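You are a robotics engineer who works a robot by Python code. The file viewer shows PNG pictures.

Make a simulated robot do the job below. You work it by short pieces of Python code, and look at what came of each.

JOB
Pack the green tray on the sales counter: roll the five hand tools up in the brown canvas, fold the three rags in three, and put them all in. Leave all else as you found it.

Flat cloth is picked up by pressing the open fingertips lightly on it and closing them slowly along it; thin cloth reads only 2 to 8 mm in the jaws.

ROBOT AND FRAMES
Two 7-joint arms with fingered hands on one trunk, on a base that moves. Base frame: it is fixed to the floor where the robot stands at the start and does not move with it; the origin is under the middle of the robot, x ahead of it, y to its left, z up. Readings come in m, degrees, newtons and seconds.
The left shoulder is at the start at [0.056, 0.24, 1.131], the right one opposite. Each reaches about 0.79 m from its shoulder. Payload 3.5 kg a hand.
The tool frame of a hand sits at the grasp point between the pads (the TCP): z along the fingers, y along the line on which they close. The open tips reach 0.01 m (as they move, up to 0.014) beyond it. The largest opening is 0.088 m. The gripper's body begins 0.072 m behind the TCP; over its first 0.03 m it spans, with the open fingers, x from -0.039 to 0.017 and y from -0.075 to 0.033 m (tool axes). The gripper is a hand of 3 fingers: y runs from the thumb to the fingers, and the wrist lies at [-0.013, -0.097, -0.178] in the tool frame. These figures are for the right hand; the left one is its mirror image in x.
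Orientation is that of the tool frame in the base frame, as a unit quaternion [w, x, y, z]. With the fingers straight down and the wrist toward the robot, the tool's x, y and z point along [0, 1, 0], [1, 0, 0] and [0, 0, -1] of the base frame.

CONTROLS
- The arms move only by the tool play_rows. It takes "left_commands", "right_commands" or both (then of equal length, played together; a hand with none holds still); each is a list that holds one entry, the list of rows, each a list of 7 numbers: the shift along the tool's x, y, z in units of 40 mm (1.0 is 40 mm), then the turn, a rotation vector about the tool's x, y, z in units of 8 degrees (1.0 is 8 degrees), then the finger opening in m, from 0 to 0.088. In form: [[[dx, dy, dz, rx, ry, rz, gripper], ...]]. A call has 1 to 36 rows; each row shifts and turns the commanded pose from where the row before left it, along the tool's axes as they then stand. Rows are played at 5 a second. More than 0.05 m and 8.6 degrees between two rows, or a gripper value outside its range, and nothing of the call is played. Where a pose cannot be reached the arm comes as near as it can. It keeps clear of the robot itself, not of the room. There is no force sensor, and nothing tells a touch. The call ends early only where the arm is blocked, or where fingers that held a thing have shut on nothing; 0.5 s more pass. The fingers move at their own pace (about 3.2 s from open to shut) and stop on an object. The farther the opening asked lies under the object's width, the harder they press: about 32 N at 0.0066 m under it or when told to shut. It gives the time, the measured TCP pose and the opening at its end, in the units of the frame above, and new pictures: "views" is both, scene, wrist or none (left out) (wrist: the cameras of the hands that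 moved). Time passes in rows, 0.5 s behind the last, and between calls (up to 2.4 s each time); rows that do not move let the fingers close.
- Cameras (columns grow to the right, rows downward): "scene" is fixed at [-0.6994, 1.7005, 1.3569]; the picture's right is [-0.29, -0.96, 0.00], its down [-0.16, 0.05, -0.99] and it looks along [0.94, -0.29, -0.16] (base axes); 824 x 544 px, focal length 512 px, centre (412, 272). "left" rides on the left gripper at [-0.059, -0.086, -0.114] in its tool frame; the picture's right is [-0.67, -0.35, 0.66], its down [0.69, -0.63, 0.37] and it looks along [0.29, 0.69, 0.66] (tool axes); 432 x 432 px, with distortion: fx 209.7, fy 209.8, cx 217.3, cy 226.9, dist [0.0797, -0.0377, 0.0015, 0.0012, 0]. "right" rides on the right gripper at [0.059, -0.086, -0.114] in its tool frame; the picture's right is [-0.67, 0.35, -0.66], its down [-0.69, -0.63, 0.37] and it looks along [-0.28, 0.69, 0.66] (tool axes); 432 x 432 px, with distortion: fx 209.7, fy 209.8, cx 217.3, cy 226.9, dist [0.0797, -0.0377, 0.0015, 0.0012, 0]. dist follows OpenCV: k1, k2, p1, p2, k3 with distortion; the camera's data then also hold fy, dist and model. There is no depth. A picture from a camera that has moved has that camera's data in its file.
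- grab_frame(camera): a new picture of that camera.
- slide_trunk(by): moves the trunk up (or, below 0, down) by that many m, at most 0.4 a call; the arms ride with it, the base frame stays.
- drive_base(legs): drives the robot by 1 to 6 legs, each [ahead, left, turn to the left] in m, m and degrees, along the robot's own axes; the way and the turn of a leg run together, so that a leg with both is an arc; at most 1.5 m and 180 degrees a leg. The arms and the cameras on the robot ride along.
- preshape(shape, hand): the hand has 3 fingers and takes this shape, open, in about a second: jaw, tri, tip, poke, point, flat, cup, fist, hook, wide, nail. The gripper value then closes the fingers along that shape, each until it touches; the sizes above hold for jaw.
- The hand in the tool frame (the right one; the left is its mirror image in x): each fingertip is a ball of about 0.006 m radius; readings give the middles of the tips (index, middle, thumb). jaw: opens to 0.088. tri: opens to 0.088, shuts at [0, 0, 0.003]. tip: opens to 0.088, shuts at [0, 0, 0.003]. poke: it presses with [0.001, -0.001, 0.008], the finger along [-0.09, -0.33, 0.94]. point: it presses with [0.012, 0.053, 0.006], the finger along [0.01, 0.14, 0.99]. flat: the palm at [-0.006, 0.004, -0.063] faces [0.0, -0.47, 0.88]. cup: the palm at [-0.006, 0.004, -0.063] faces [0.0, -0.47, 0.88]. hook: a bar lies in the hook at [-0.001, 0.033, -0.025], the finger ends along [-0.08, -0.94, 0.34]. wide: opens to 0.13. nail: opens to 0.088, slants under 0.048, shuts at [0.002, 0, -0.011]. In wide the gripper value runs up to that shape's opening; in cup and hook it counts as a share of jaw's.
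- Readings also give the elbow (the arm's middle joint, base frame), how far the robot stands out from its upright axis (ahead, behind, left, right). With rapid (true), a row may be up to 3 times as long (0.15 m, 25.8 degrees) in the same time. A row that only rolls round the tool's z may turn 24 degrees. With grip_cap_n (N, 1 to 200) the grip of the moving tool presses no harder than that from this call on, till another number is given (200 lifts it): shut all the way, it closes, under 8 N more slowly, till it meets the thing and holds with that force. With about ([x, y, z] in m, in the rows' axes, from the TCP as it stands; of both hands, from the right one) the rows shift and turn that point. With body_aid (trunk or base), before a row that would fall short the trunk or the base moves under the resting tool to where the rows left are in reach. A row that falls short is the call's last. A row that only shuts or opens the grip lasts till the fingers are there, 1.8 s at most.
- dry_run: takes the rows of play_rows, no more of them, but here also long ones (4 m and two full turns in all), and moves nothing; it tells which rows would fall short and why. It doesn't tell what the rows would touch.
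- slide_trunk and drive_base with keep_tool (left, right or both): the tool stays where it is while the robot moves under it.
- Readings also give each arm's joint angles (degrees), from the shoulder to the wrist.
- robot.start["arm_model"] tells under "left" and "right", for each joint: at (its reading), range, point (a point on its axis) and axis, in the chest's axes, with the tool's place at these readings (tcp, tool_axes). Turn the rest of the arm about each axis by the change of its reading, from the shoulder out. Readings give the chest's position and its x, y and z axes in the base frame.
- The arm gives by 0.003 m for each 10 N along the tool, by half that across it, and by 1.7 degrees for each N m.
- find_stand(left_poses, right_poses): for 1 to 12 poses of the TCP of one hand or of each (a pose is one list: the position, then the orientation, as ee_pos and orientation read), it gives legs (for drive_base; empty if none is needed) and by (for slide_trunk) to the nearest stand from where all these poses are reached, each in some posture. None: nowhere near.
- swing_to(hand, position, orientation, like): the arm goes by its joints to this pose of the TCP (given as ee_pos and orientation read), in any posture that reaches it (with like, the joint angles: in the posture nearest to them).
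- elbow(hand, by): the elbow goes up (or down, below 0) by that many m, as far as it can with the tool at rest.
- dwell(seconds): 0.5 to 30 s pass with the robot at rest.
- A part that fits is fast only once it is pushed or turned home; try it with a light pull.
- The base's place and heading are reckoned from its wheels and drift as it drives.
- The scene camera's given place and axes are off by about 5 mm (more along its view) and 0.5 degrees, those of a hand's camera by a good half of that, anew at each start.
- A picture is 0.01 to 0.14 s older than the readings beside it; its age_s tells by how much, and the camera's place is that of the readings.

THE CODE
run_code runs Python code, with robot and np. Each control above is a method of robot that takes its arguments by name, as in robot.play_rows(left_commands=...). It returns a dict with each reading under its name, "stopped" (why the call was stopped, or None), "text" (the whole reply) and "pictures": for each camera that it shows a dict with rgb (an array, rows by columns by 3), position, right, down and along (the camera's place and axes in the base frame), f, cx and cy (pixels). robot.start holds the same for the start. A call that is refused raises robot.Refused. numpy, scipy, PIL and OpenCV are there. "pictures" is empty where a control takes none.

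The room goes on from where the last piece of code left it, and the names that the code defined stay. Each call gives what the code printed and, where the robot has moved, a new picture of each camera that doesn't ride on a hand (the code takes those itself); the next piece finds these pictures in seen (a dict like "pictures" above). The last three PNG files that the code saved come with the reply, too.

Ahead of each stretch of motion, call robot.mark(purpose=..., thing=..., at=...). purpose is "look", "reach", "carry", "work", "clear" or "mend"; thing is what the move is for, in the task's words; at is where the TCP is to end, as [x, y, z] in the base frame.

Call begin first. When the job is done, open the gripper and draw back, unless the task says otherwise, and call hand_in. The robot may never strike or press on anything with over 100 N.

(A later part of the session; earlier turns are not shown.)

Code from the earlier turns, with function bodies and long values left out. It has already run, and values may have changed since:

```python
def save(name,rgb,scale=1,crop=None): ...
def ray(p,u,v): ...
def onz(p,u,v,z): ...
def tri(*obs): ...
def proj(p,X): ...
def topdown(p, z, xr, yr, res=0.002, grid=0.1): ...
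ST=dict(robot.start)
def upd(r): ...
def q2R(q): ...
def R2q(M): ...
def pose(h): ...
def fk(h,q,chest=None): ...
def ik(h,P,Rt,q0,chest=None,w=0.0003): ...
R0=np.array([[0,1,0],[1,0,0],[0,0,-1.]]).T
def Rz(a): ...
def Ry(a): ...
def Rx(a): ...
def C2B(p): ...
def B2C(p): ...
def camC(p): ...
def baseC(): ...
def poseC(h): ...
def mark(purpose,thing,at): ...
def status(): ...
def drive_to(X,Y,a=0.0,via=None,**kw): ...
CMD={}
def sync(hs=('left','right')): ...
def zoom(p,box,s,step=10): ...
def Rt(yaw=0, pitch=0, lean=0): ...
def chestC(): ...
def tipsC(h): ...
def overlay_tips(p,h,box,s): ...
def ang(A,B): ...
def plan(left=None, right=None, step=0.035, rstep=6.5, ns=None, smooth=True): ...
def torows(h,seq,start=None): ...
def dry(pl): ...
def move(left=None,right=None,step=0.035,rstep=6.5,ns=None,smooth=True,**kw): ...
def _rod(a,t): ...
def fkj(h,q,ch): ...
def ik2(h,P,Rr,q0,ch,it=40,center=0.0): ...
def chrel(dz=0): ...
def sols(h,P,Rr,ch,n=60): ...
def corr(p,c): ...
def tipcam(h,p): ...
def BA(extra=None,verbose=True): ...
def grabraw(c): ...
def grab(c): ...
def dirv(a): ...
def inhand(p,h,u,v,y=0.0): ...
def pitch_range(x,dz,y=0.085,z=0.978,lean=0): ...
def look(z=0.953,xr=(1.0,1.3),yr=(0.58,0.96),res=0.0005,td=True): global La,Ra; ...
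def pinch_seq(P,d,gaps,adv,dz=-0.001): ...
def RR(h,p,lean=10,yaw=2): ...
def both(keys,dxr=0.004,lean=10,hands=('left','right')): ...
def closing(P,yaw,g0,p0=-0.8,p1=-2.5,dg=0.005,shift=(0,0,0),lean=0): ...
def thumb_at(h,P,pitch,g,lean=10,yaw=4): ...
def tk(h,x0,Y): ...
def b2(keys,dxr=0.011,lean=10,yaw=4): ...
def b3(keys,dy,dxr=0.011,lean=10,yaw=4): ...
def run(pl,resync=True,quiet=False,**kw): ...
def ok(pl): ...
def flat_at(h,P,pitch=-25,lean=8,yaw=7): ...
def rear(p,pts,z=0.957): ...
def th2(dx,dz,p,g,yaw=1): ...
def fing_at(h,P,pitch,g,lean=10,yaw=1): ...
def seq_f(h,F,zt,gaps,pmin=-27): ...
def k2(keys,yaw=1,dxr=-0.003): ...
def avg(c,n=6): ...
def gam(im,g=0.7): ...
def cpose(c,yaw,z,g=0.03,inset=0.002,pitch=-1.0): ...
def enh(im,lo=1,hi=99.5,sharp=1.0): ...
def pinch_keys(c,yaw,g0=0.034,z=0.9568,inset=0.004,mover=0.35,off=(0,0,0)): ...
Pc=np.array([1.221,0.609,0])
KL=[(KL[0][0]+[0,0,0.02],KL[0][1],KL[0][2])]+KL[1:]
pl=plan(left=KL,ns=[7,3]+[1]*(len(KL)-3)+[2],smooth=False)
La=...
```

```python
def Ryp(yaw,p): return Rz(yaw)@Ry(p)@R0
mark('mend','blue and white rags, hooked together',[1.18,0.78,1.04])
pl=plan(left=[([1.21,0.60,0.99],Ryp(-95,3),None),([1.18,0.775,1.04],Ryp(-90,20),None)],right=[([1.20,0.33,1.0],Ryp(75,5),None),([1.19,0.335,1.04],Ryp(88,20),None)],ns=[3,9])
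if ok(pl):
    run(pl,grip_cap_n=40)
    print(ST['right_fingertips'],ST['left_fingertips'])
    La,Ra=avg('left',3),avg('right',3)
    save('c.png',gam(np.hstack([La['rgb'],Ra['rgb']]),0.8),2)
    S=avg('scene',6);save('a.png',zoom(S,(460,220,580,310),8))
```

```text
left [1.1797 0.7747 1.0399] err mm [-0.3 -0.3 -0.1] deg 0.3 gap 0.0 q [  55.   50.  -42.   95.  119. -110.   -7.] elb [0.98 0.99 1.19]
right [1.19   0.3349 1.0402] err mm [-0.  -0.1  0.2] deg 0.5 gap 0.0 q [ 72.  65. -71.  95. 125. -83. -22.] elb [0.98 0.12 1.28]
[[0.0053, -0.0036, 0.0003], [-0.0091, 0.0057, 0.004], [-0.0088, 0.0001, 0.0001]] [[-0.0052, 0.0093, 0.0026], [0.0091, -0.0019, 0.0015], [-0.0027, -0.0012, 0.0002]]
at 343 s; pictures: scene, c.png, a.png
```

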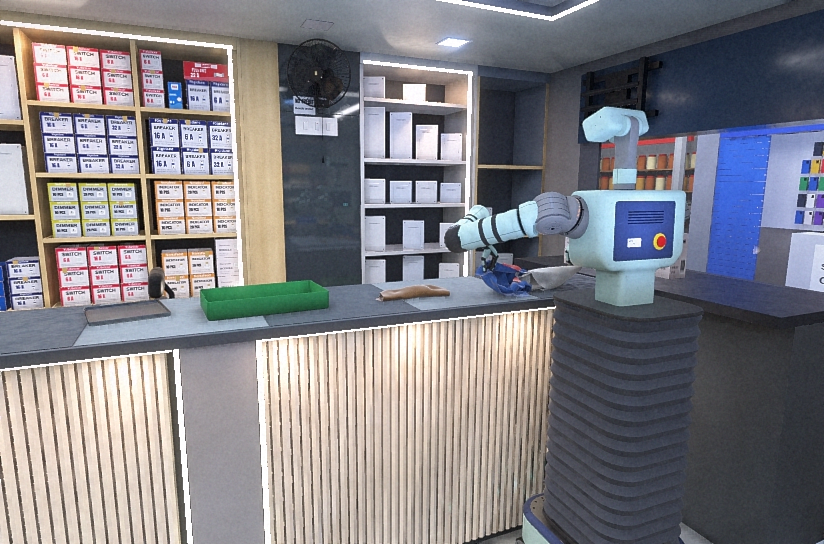

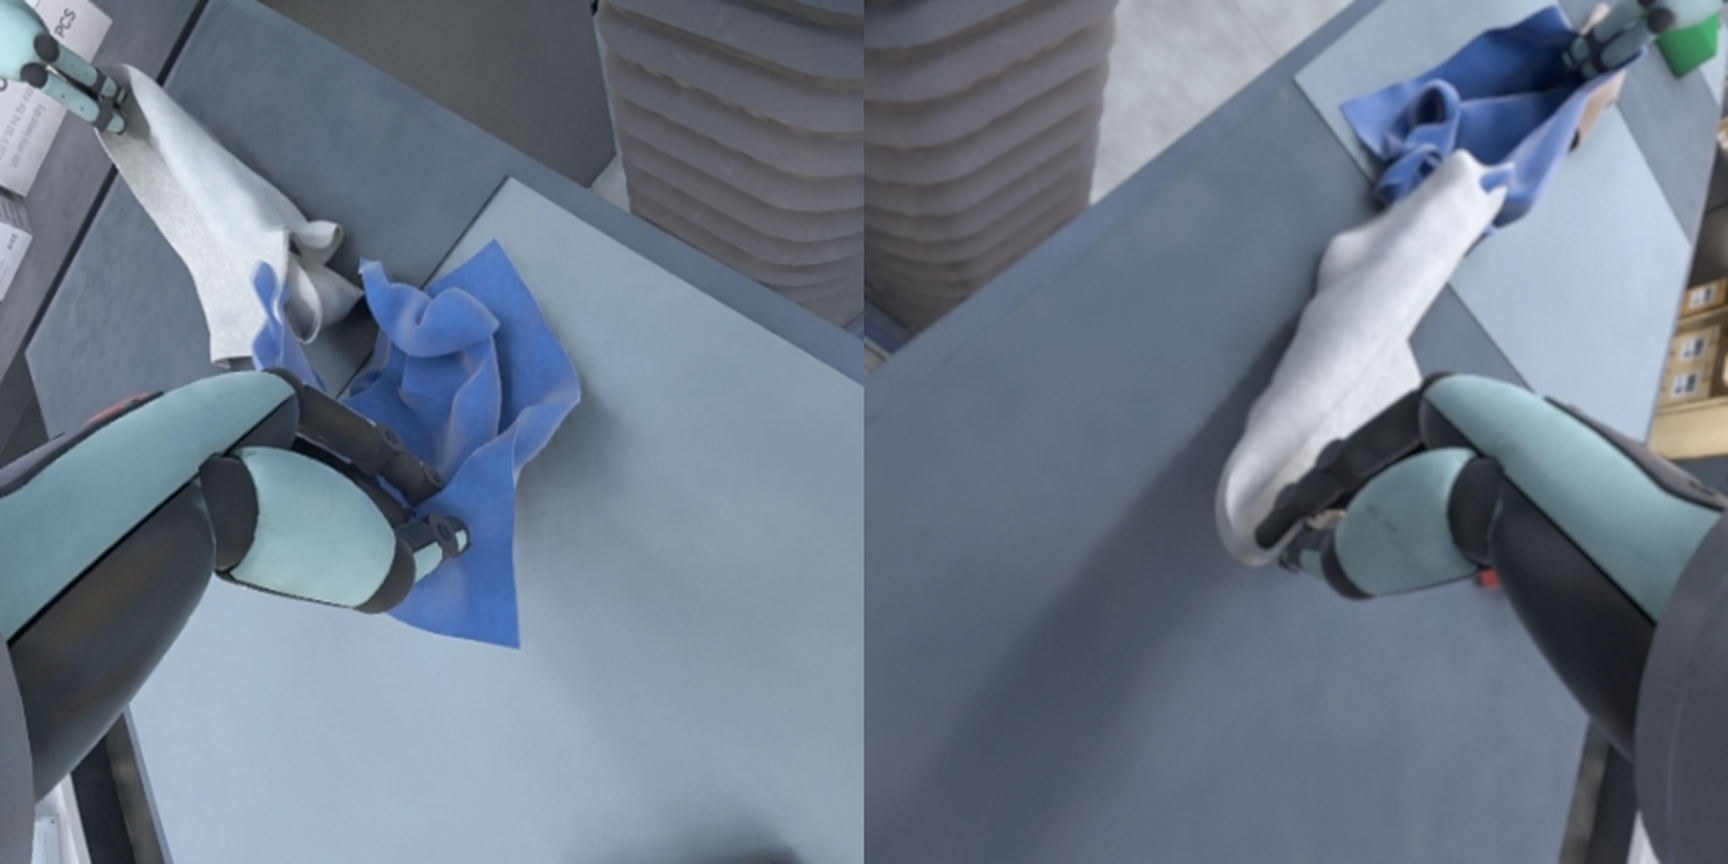

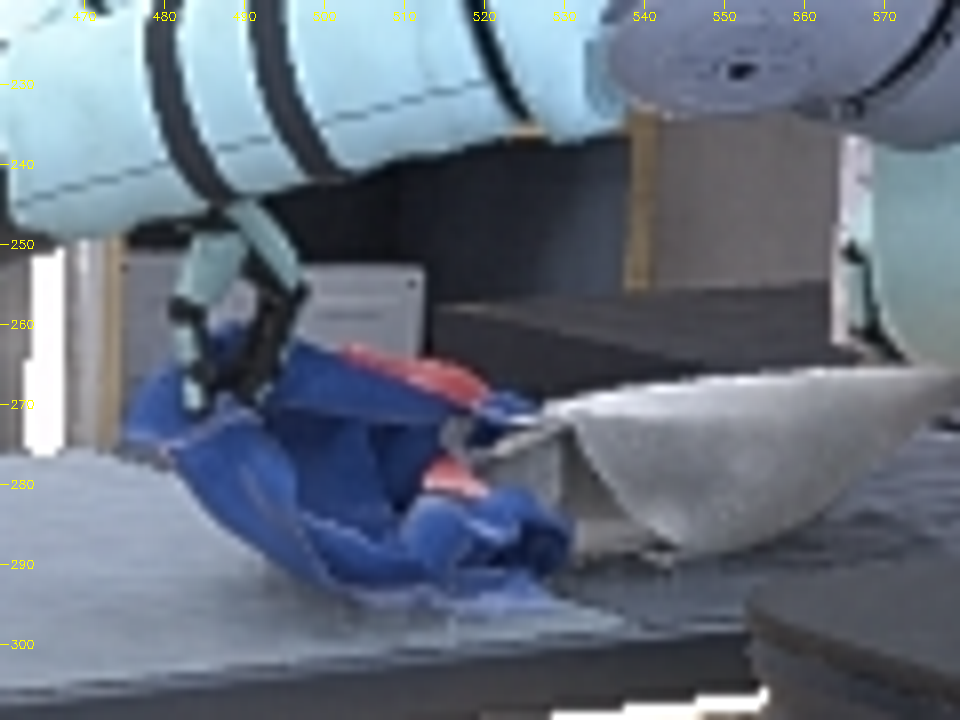

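```python
La,Ra=avg('left',12),avg('right',12)
save('a.png',enh(zoom(La,(95,90,295,240),7),sharp=0.6))
save('b.png',enh(zoom(Ra,(220,0,380,150),7),sharp=0.6))
print(ST['right_fingertips'],ST['left_fingertips'])
```

```text
[[0.0053, -0.0036, 0.0003], [-0.0091, 0.0057, 0.004], [-0.0088, 0.0001, 0.0001]] [[-0.0052, 0.0093, 0.0026], [0.0091, -0.0019, 0.0015], [-0.0027, -0.0012, 0.0002]]
at 343 s; pictures: a.png, b.png
```

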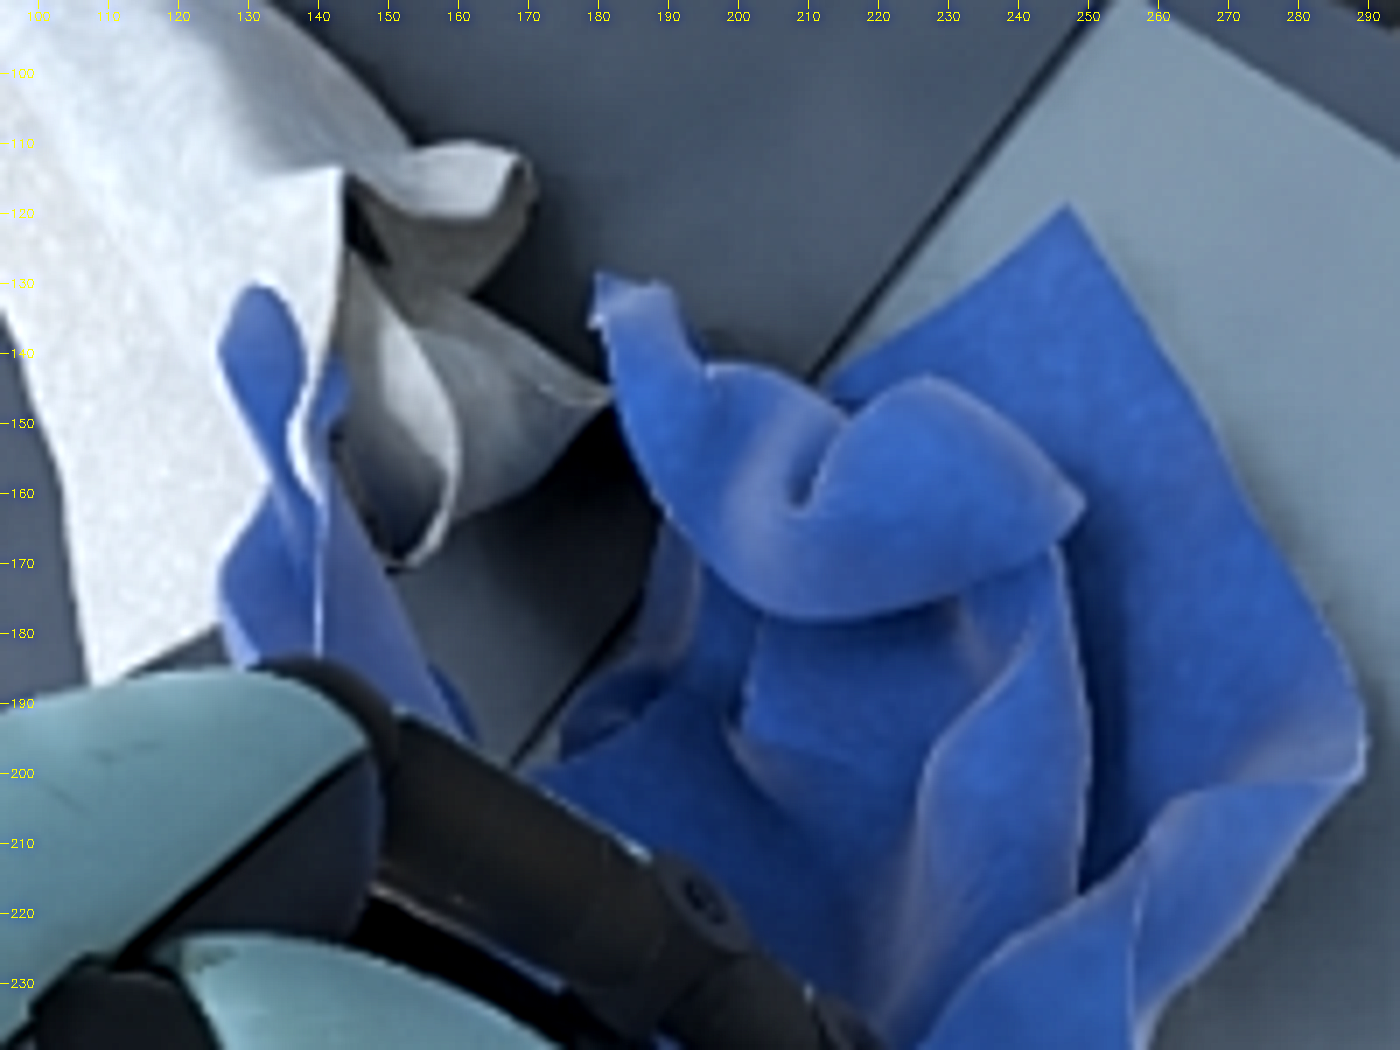

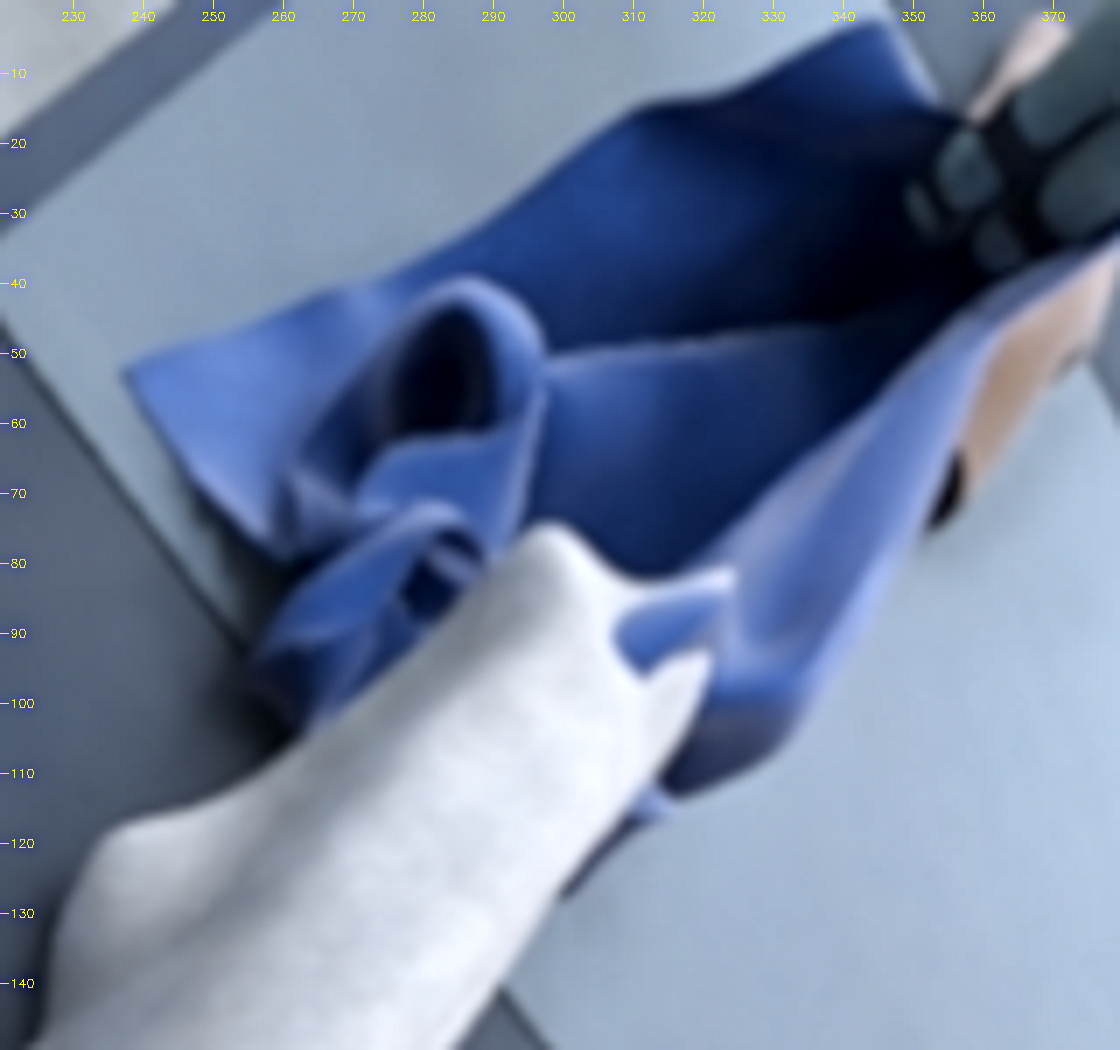

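```python
def pull_to(y,n=6,x=1.18):
    pl=plan(left=[([x,y,1.04],None,None)],ns=[n])
    if ok(pl):
        r=run(pl,grip_cap_n=25)
        print(poseC('right')[0],ST['right_fingertips'],ST['left_fingertips'])
def see2(n=3,box=(460,220,580,310)):
    global La,Ra,S
    La,Ra=avg('left',n),avg('right',n)
    save('c.png',gam(np.hstack([La['rgb'],Ra['rgb']]),0.8),2)
    if box: S=avg('scene',3);save('a.png',zoom(S,box,8))
pull_to(0.82,7)
see2()
```

```text
left [1.1793 0.8176 1.0404] err mm [-0.7 -2.4  0.4] deg 0.4 gap 0.0 q [  53.   55.  -40.   95.  122. -110.  -12.] elb [0.96 1.01 1.19]
[1.1899 0.3366 1.0407] [[0.0055, -0.0022, 0.0015], [-0.0091, 0.0057, 0.004], [-0.0088, 0.0001, 0.0001]] [[-0.0052, 0.0093, 0.0026], [0.0093, -0.0016, 0.0032], [-0.0028, -0.0003, -0.0003]]
at 346 s; pictures: scene, c.png, a.png
```

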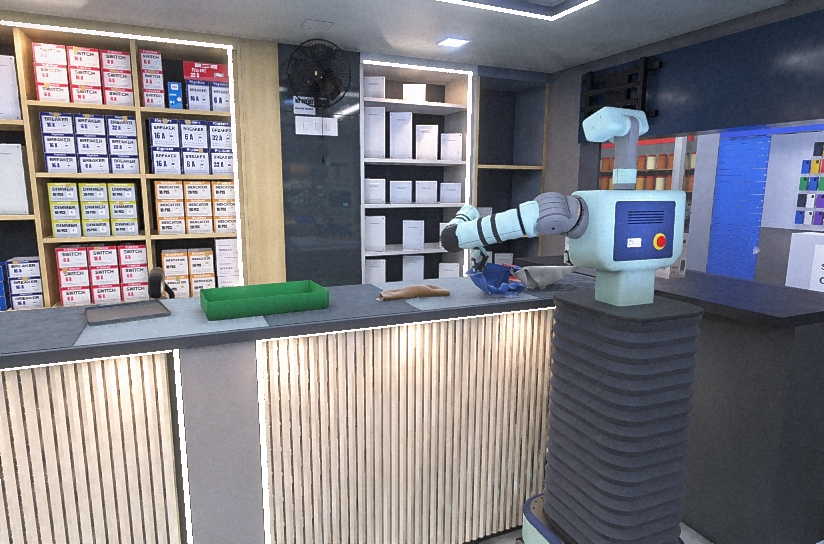

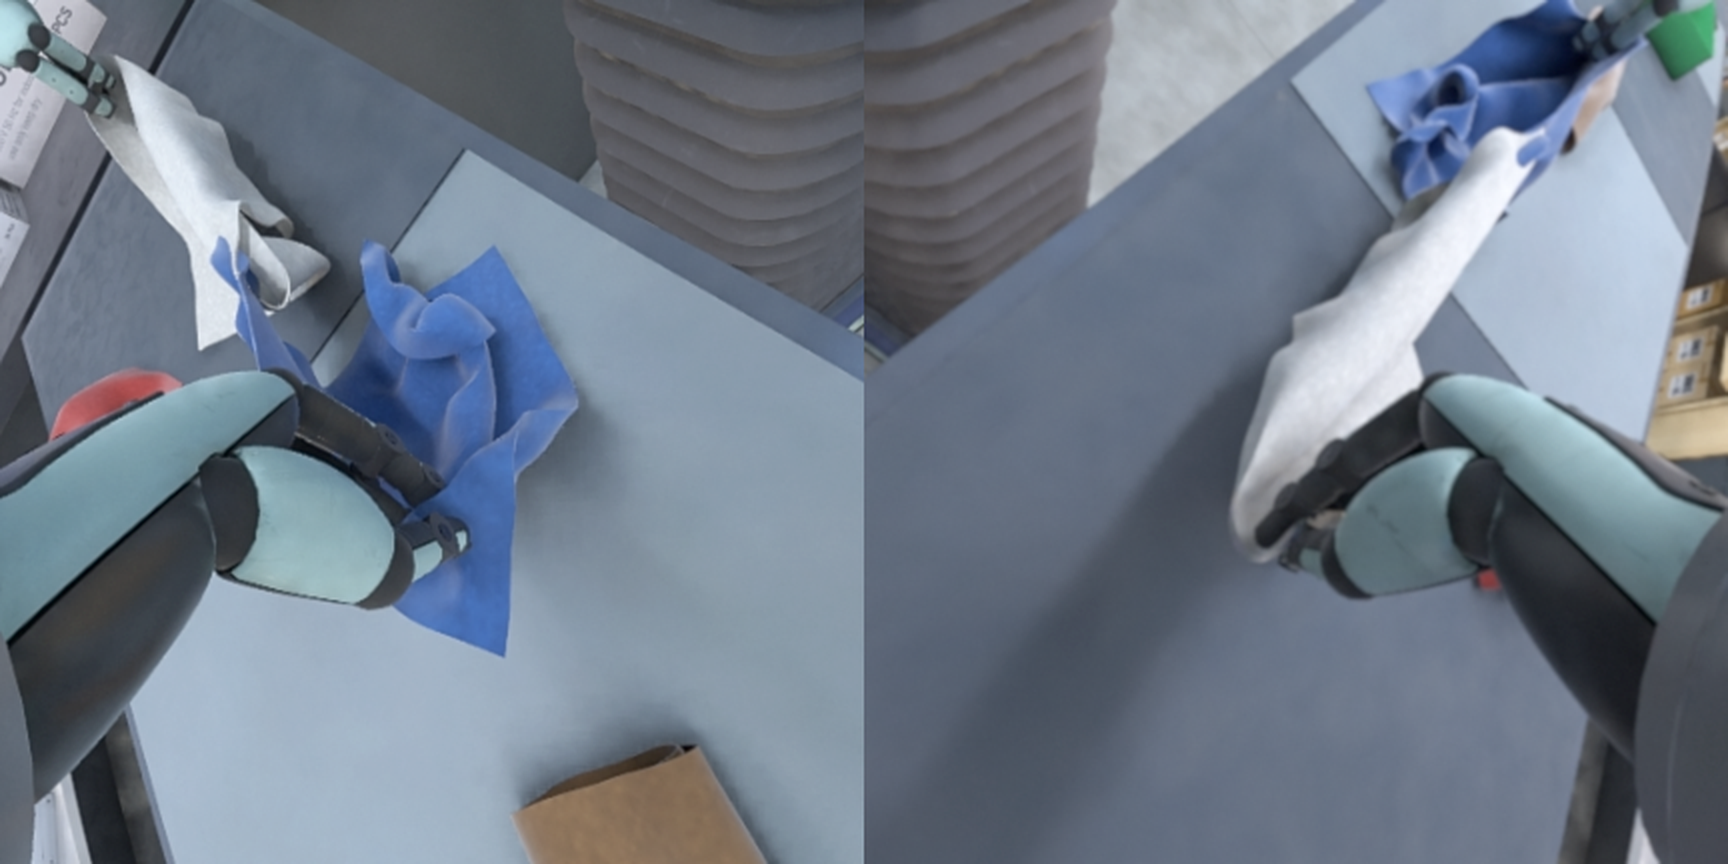

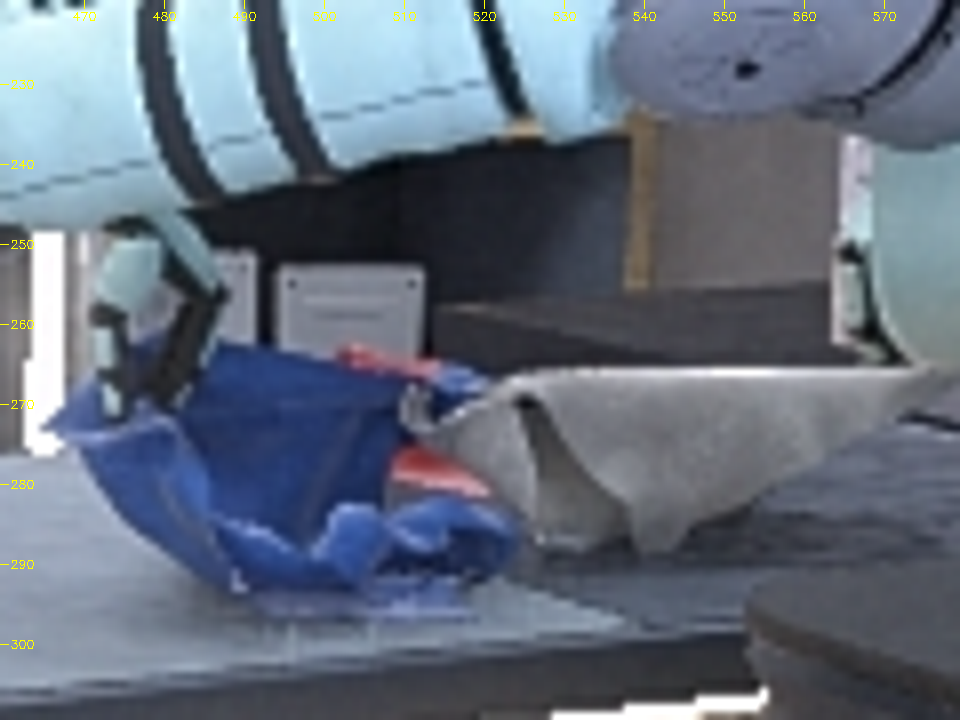

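```python
L0,R0p=La,Ra
La,Ra=avg('left',8),avg('right',8)
save('a.png',np.hstack([enh(zoom(p,(85,90,165,190),9),sharp=0.6) for p in(L0,La)]))
save('b.png',np.hstack([enh(zoom(p,(295,40,365,120),10),sharp=0.6) for p in(R0p,Ra)]))
```

```text
at 346 s; pictures: a.png, b.png
```

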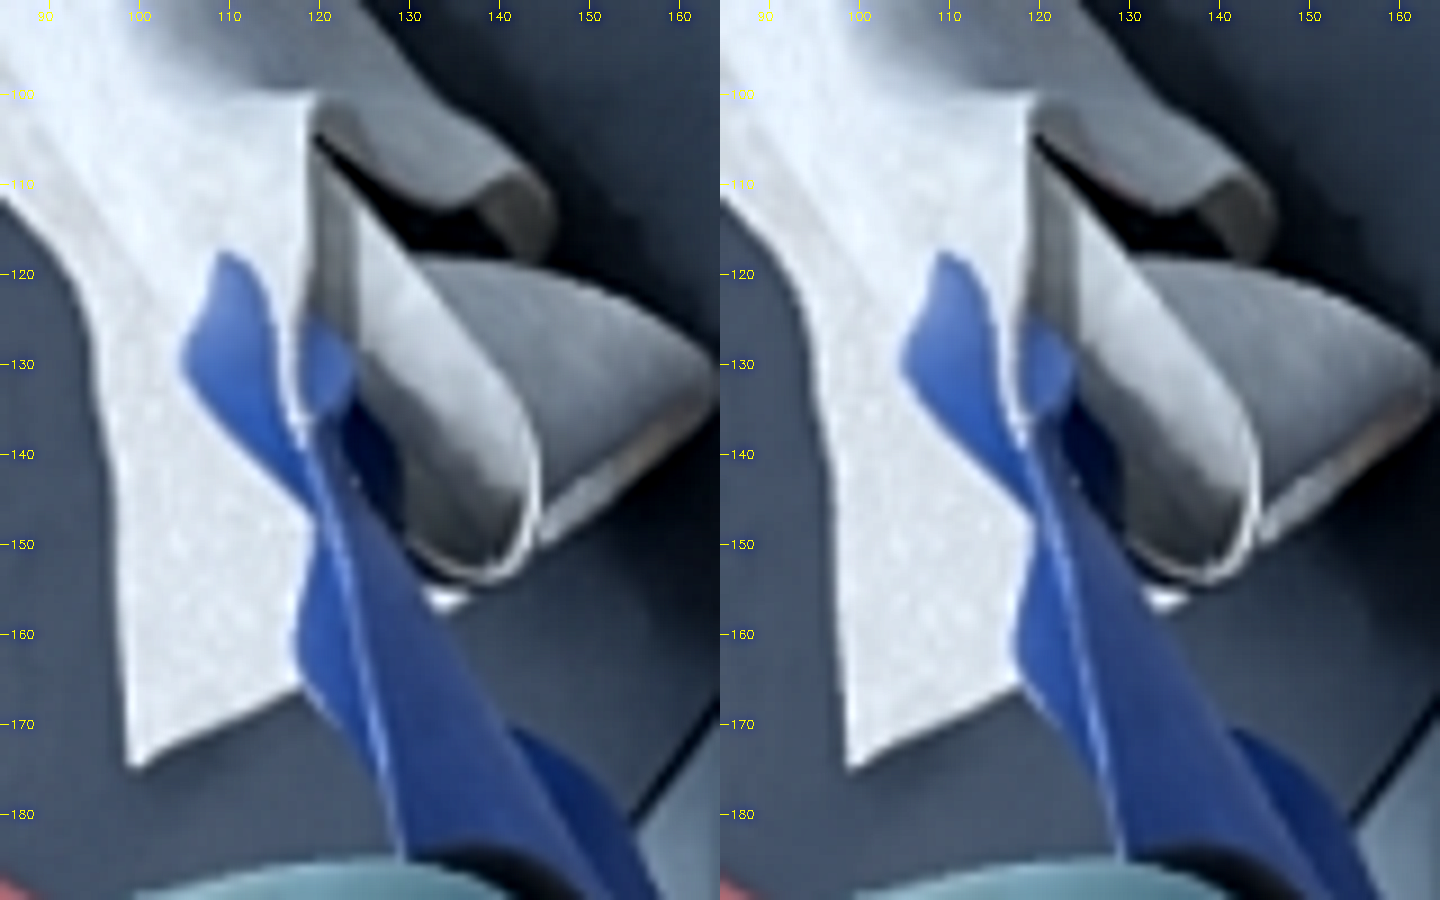

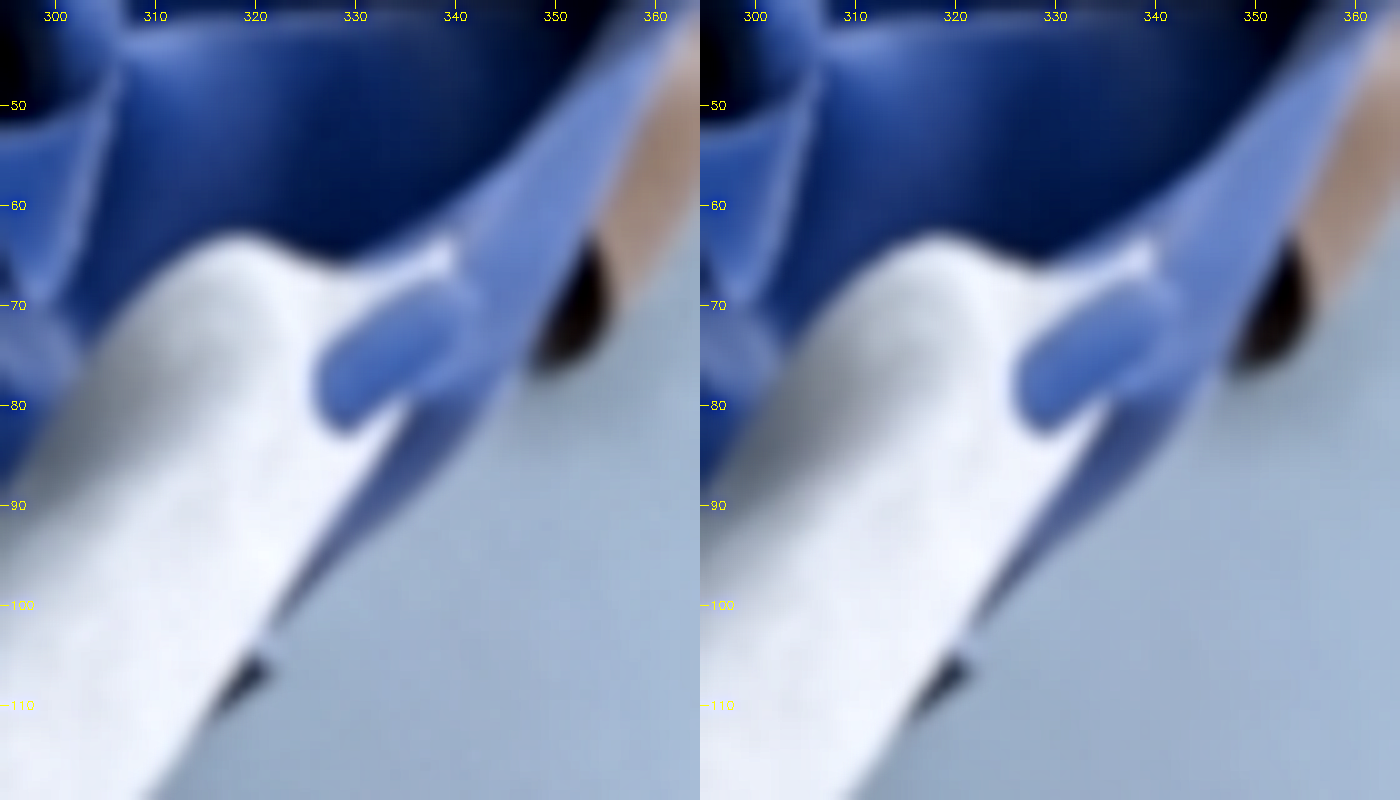

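```python
y=0.82
for i in range(3):
    y+=0.006
    r=run(plan(left=[([1.18,y,1.04],None,None)],ns=[2]),quiet=True,grip_cap_n=25)
    eL=(poseC('left')[0]-CMD['left'][0])*1000;eR=(poseC('right')[0]-CMD['right'][0])*1000
    print(round(y,3),eL.round(1),eR.round(1),ST['right_fingertips'],ST['left_fingertips'])
    if r.get('bad') or eL[1]>-1.2: break
see2()
```

```text
0.826 [-0.9 -2.1  0.2] [-0.1  2.   0.8] [[0.0055, -0.0022, 0.0015], [-0.0091, 0.0057, 0.004], [-0.0088, 0.0001, 0.0001]] [[-0.0052, 0.0093, 0.0026], [0.0093, -0.0016, 0.0032], [-0.0028, -0.0003, -0.0003]]
0.832 [-0.9 -2.6  0.6] [-0.1  2.5  0.9] [[0.0055, -0.0022, 0.0015], [-0.0091, 0.0057, 0.004], [-0.0088, 0.0001, 0.0001]] [[-0.0052, 0.0093, 0.0026], [0.0081, -0.0012, 0.0026], [-0.0028, -0.0003, -0.0003]]
0.838 [-0.4 -2.7 -0.2] [-0.1  2.9  1. ] [[0.0055, -0.0022, 0.0015], [-0.0091, 0.0057, 0.004], [-0.0088, 0.0001, 0.0001]] [[-0.0052, 0.0093, 0.0026], [0.0081, -0.0012, 0.0026], [-0.0028, -0.0003, -0.0003]]
at 348 s; pictures: scene, c.png, a.png
```

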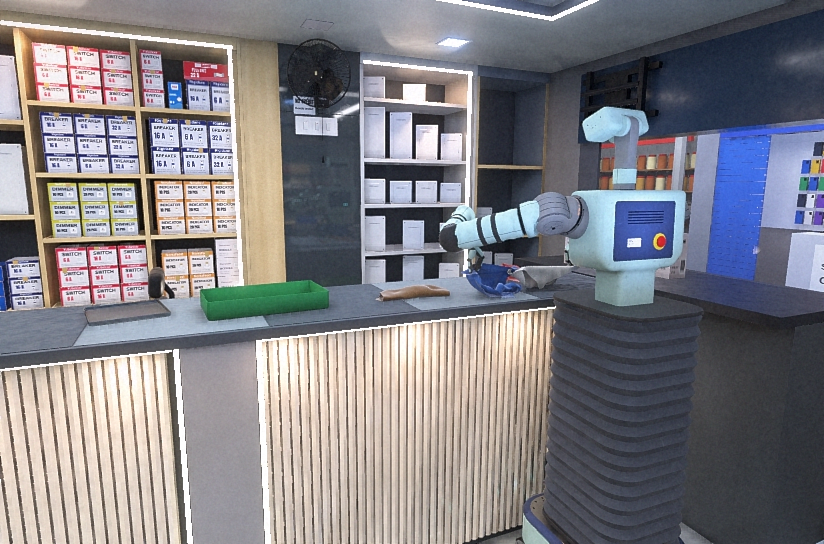

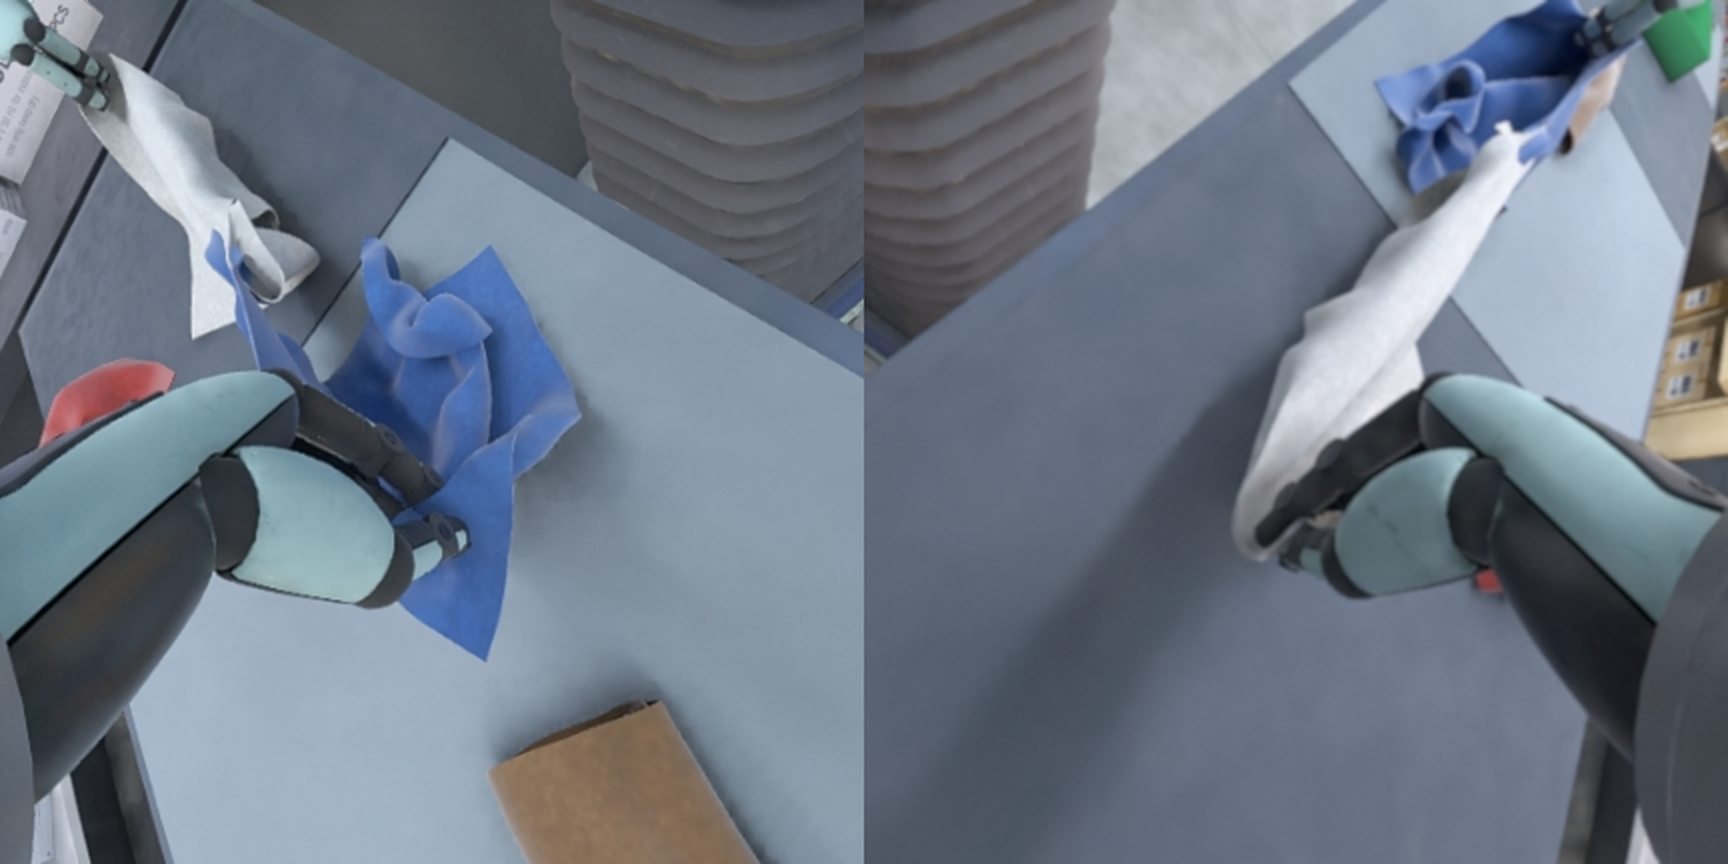

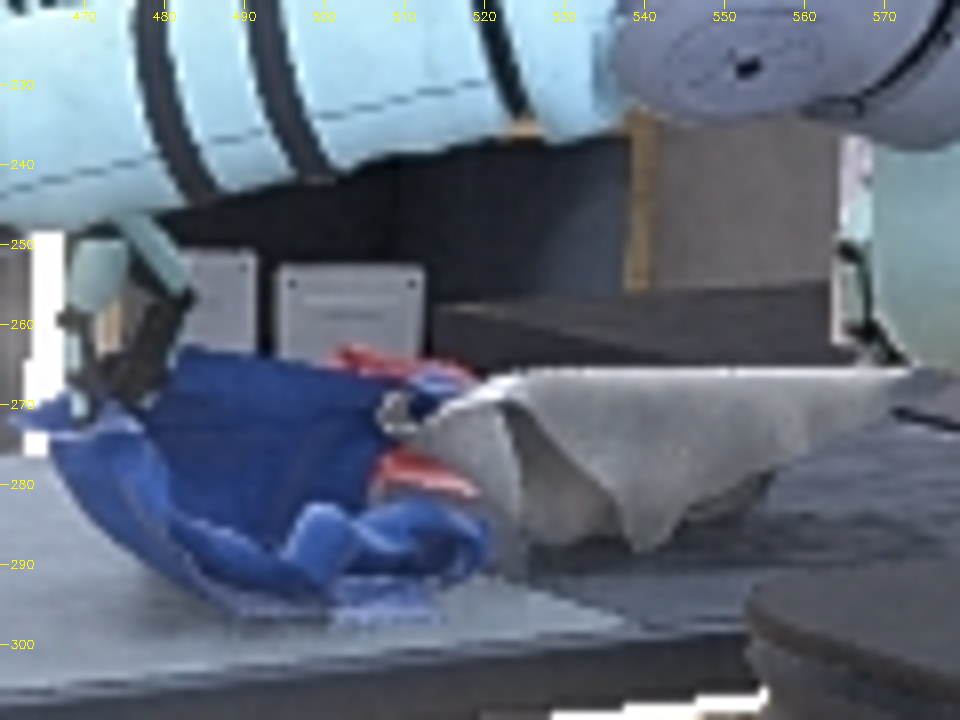

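```python
mark('mend','blue and white rags, hooked together',[1.18,0.80,0.975])
pl=plan(left=[([1.18,0.80,1.03],None,None),([1.18,0.795,0.975],Ryp(-90,5),None),(None,None,0.04),([1.19,0.76,1.07],Ryp(-90,15),0.04)],
        right=[([1.19,0.335,1.03],None,None),([1.19,0.335,0.975],Ryp(88,5),None),(None,None,0.04),([1.20,0.42,1.07],Ryp(88,15),0.04)],ns=[4,4,2,5])
if ok(pl):
    run(pl,grip_cap_n=20)
    see2(5,None)
    save('b.png',np.hstack([gam(topdown(p,0.96,(1.03,1.36),(0.28,0.88),0.0007,0.05)) for p in(La,Ra)]))
```

```text
left [1.189  0.7598 1.0701] err mm [-1.  -0.2  0.1] deg 0.3 gap 0.039 q [  59.   50.  -41.   93.  124. -108.   -8.] elb [0.99 0.99 1.2 ]
right [1.2    0.4202 1.0701] err mm [-0.   0.2  0.1] deg 0.3 gap 0.0396 q [ 79.  56. -72.  92. 127. -81. -16.] elb [1.01 0.16 1.29]
at 353 s; pictures: scene, c.png, b.png
```

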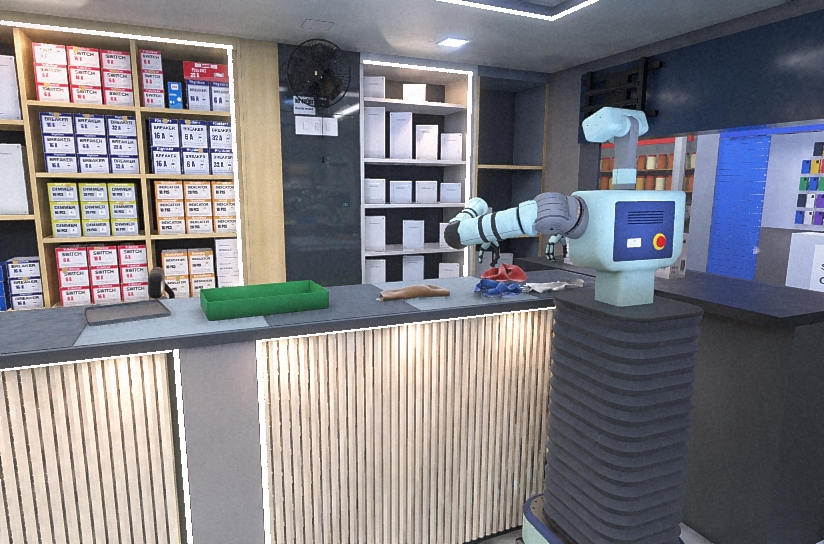

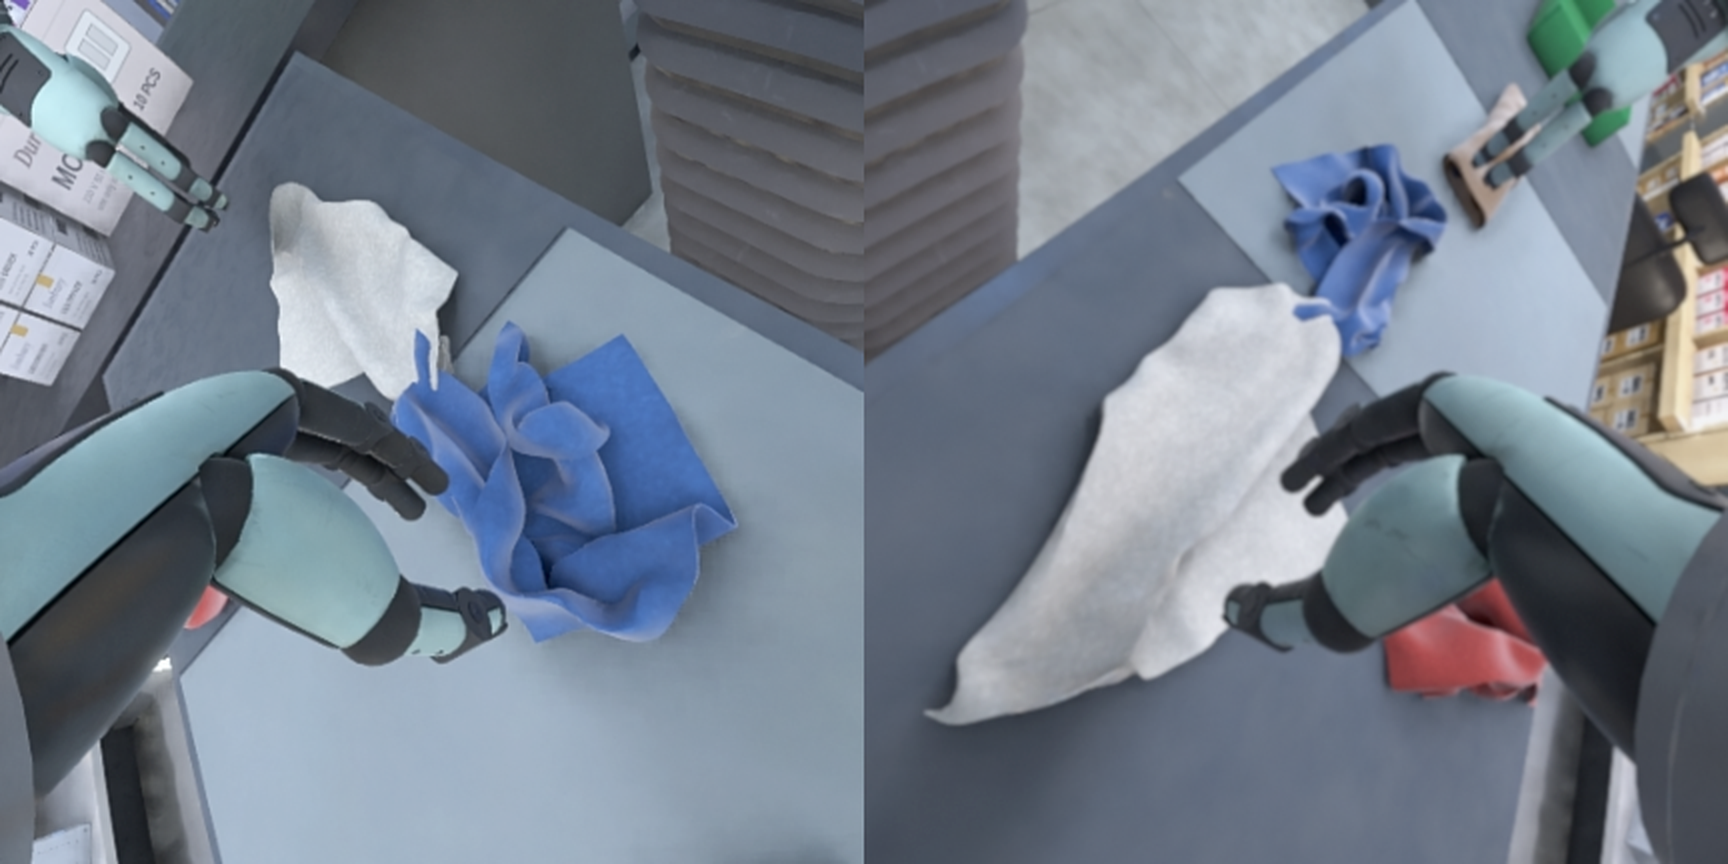

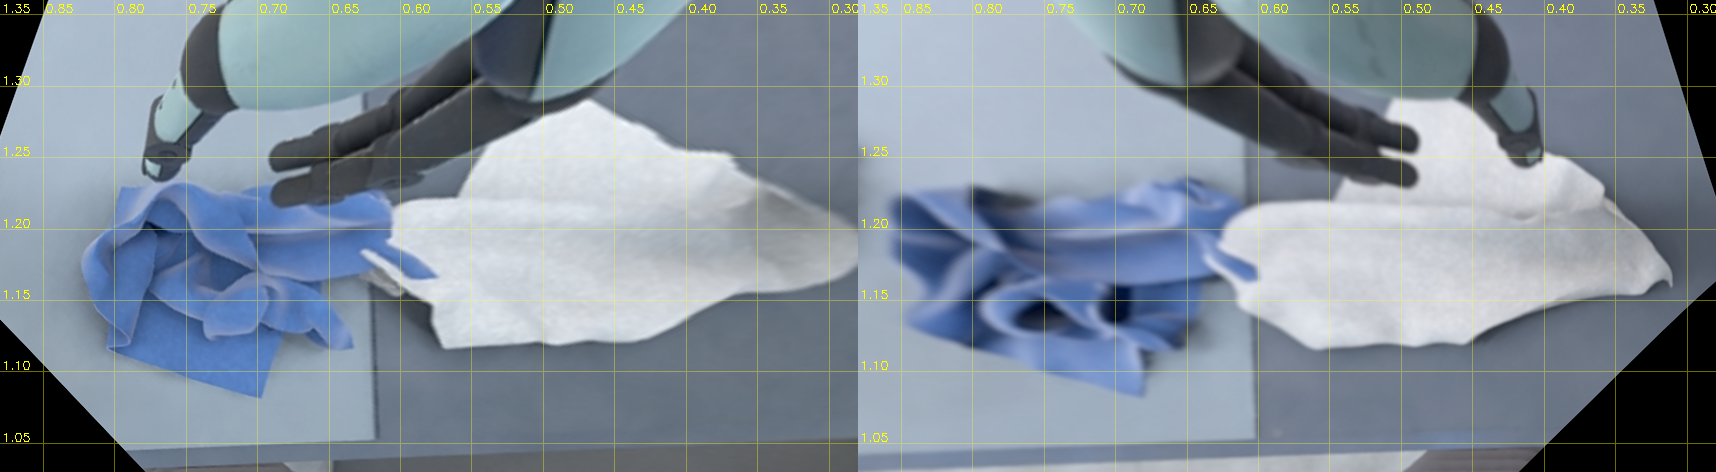

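```python
La,Ra=avg('left',14),avg('right',14)
save('a.png',enh(zoom(La,(180,145,380,330),7),sharp=0.6))
save('b.png',enh(zoom(Ra,(180,60,305,195),9),sharp=0.6))
print(tri((La,417/2,329/2),(Ra,(1293-864)/2,312/2)))
```

```text
(array([1.1637, 0.5886, 0.9732]), [7.045399931283306e-05, 7.04539993129787e-05])
at 353 s; pictures: a.png, b.png
```

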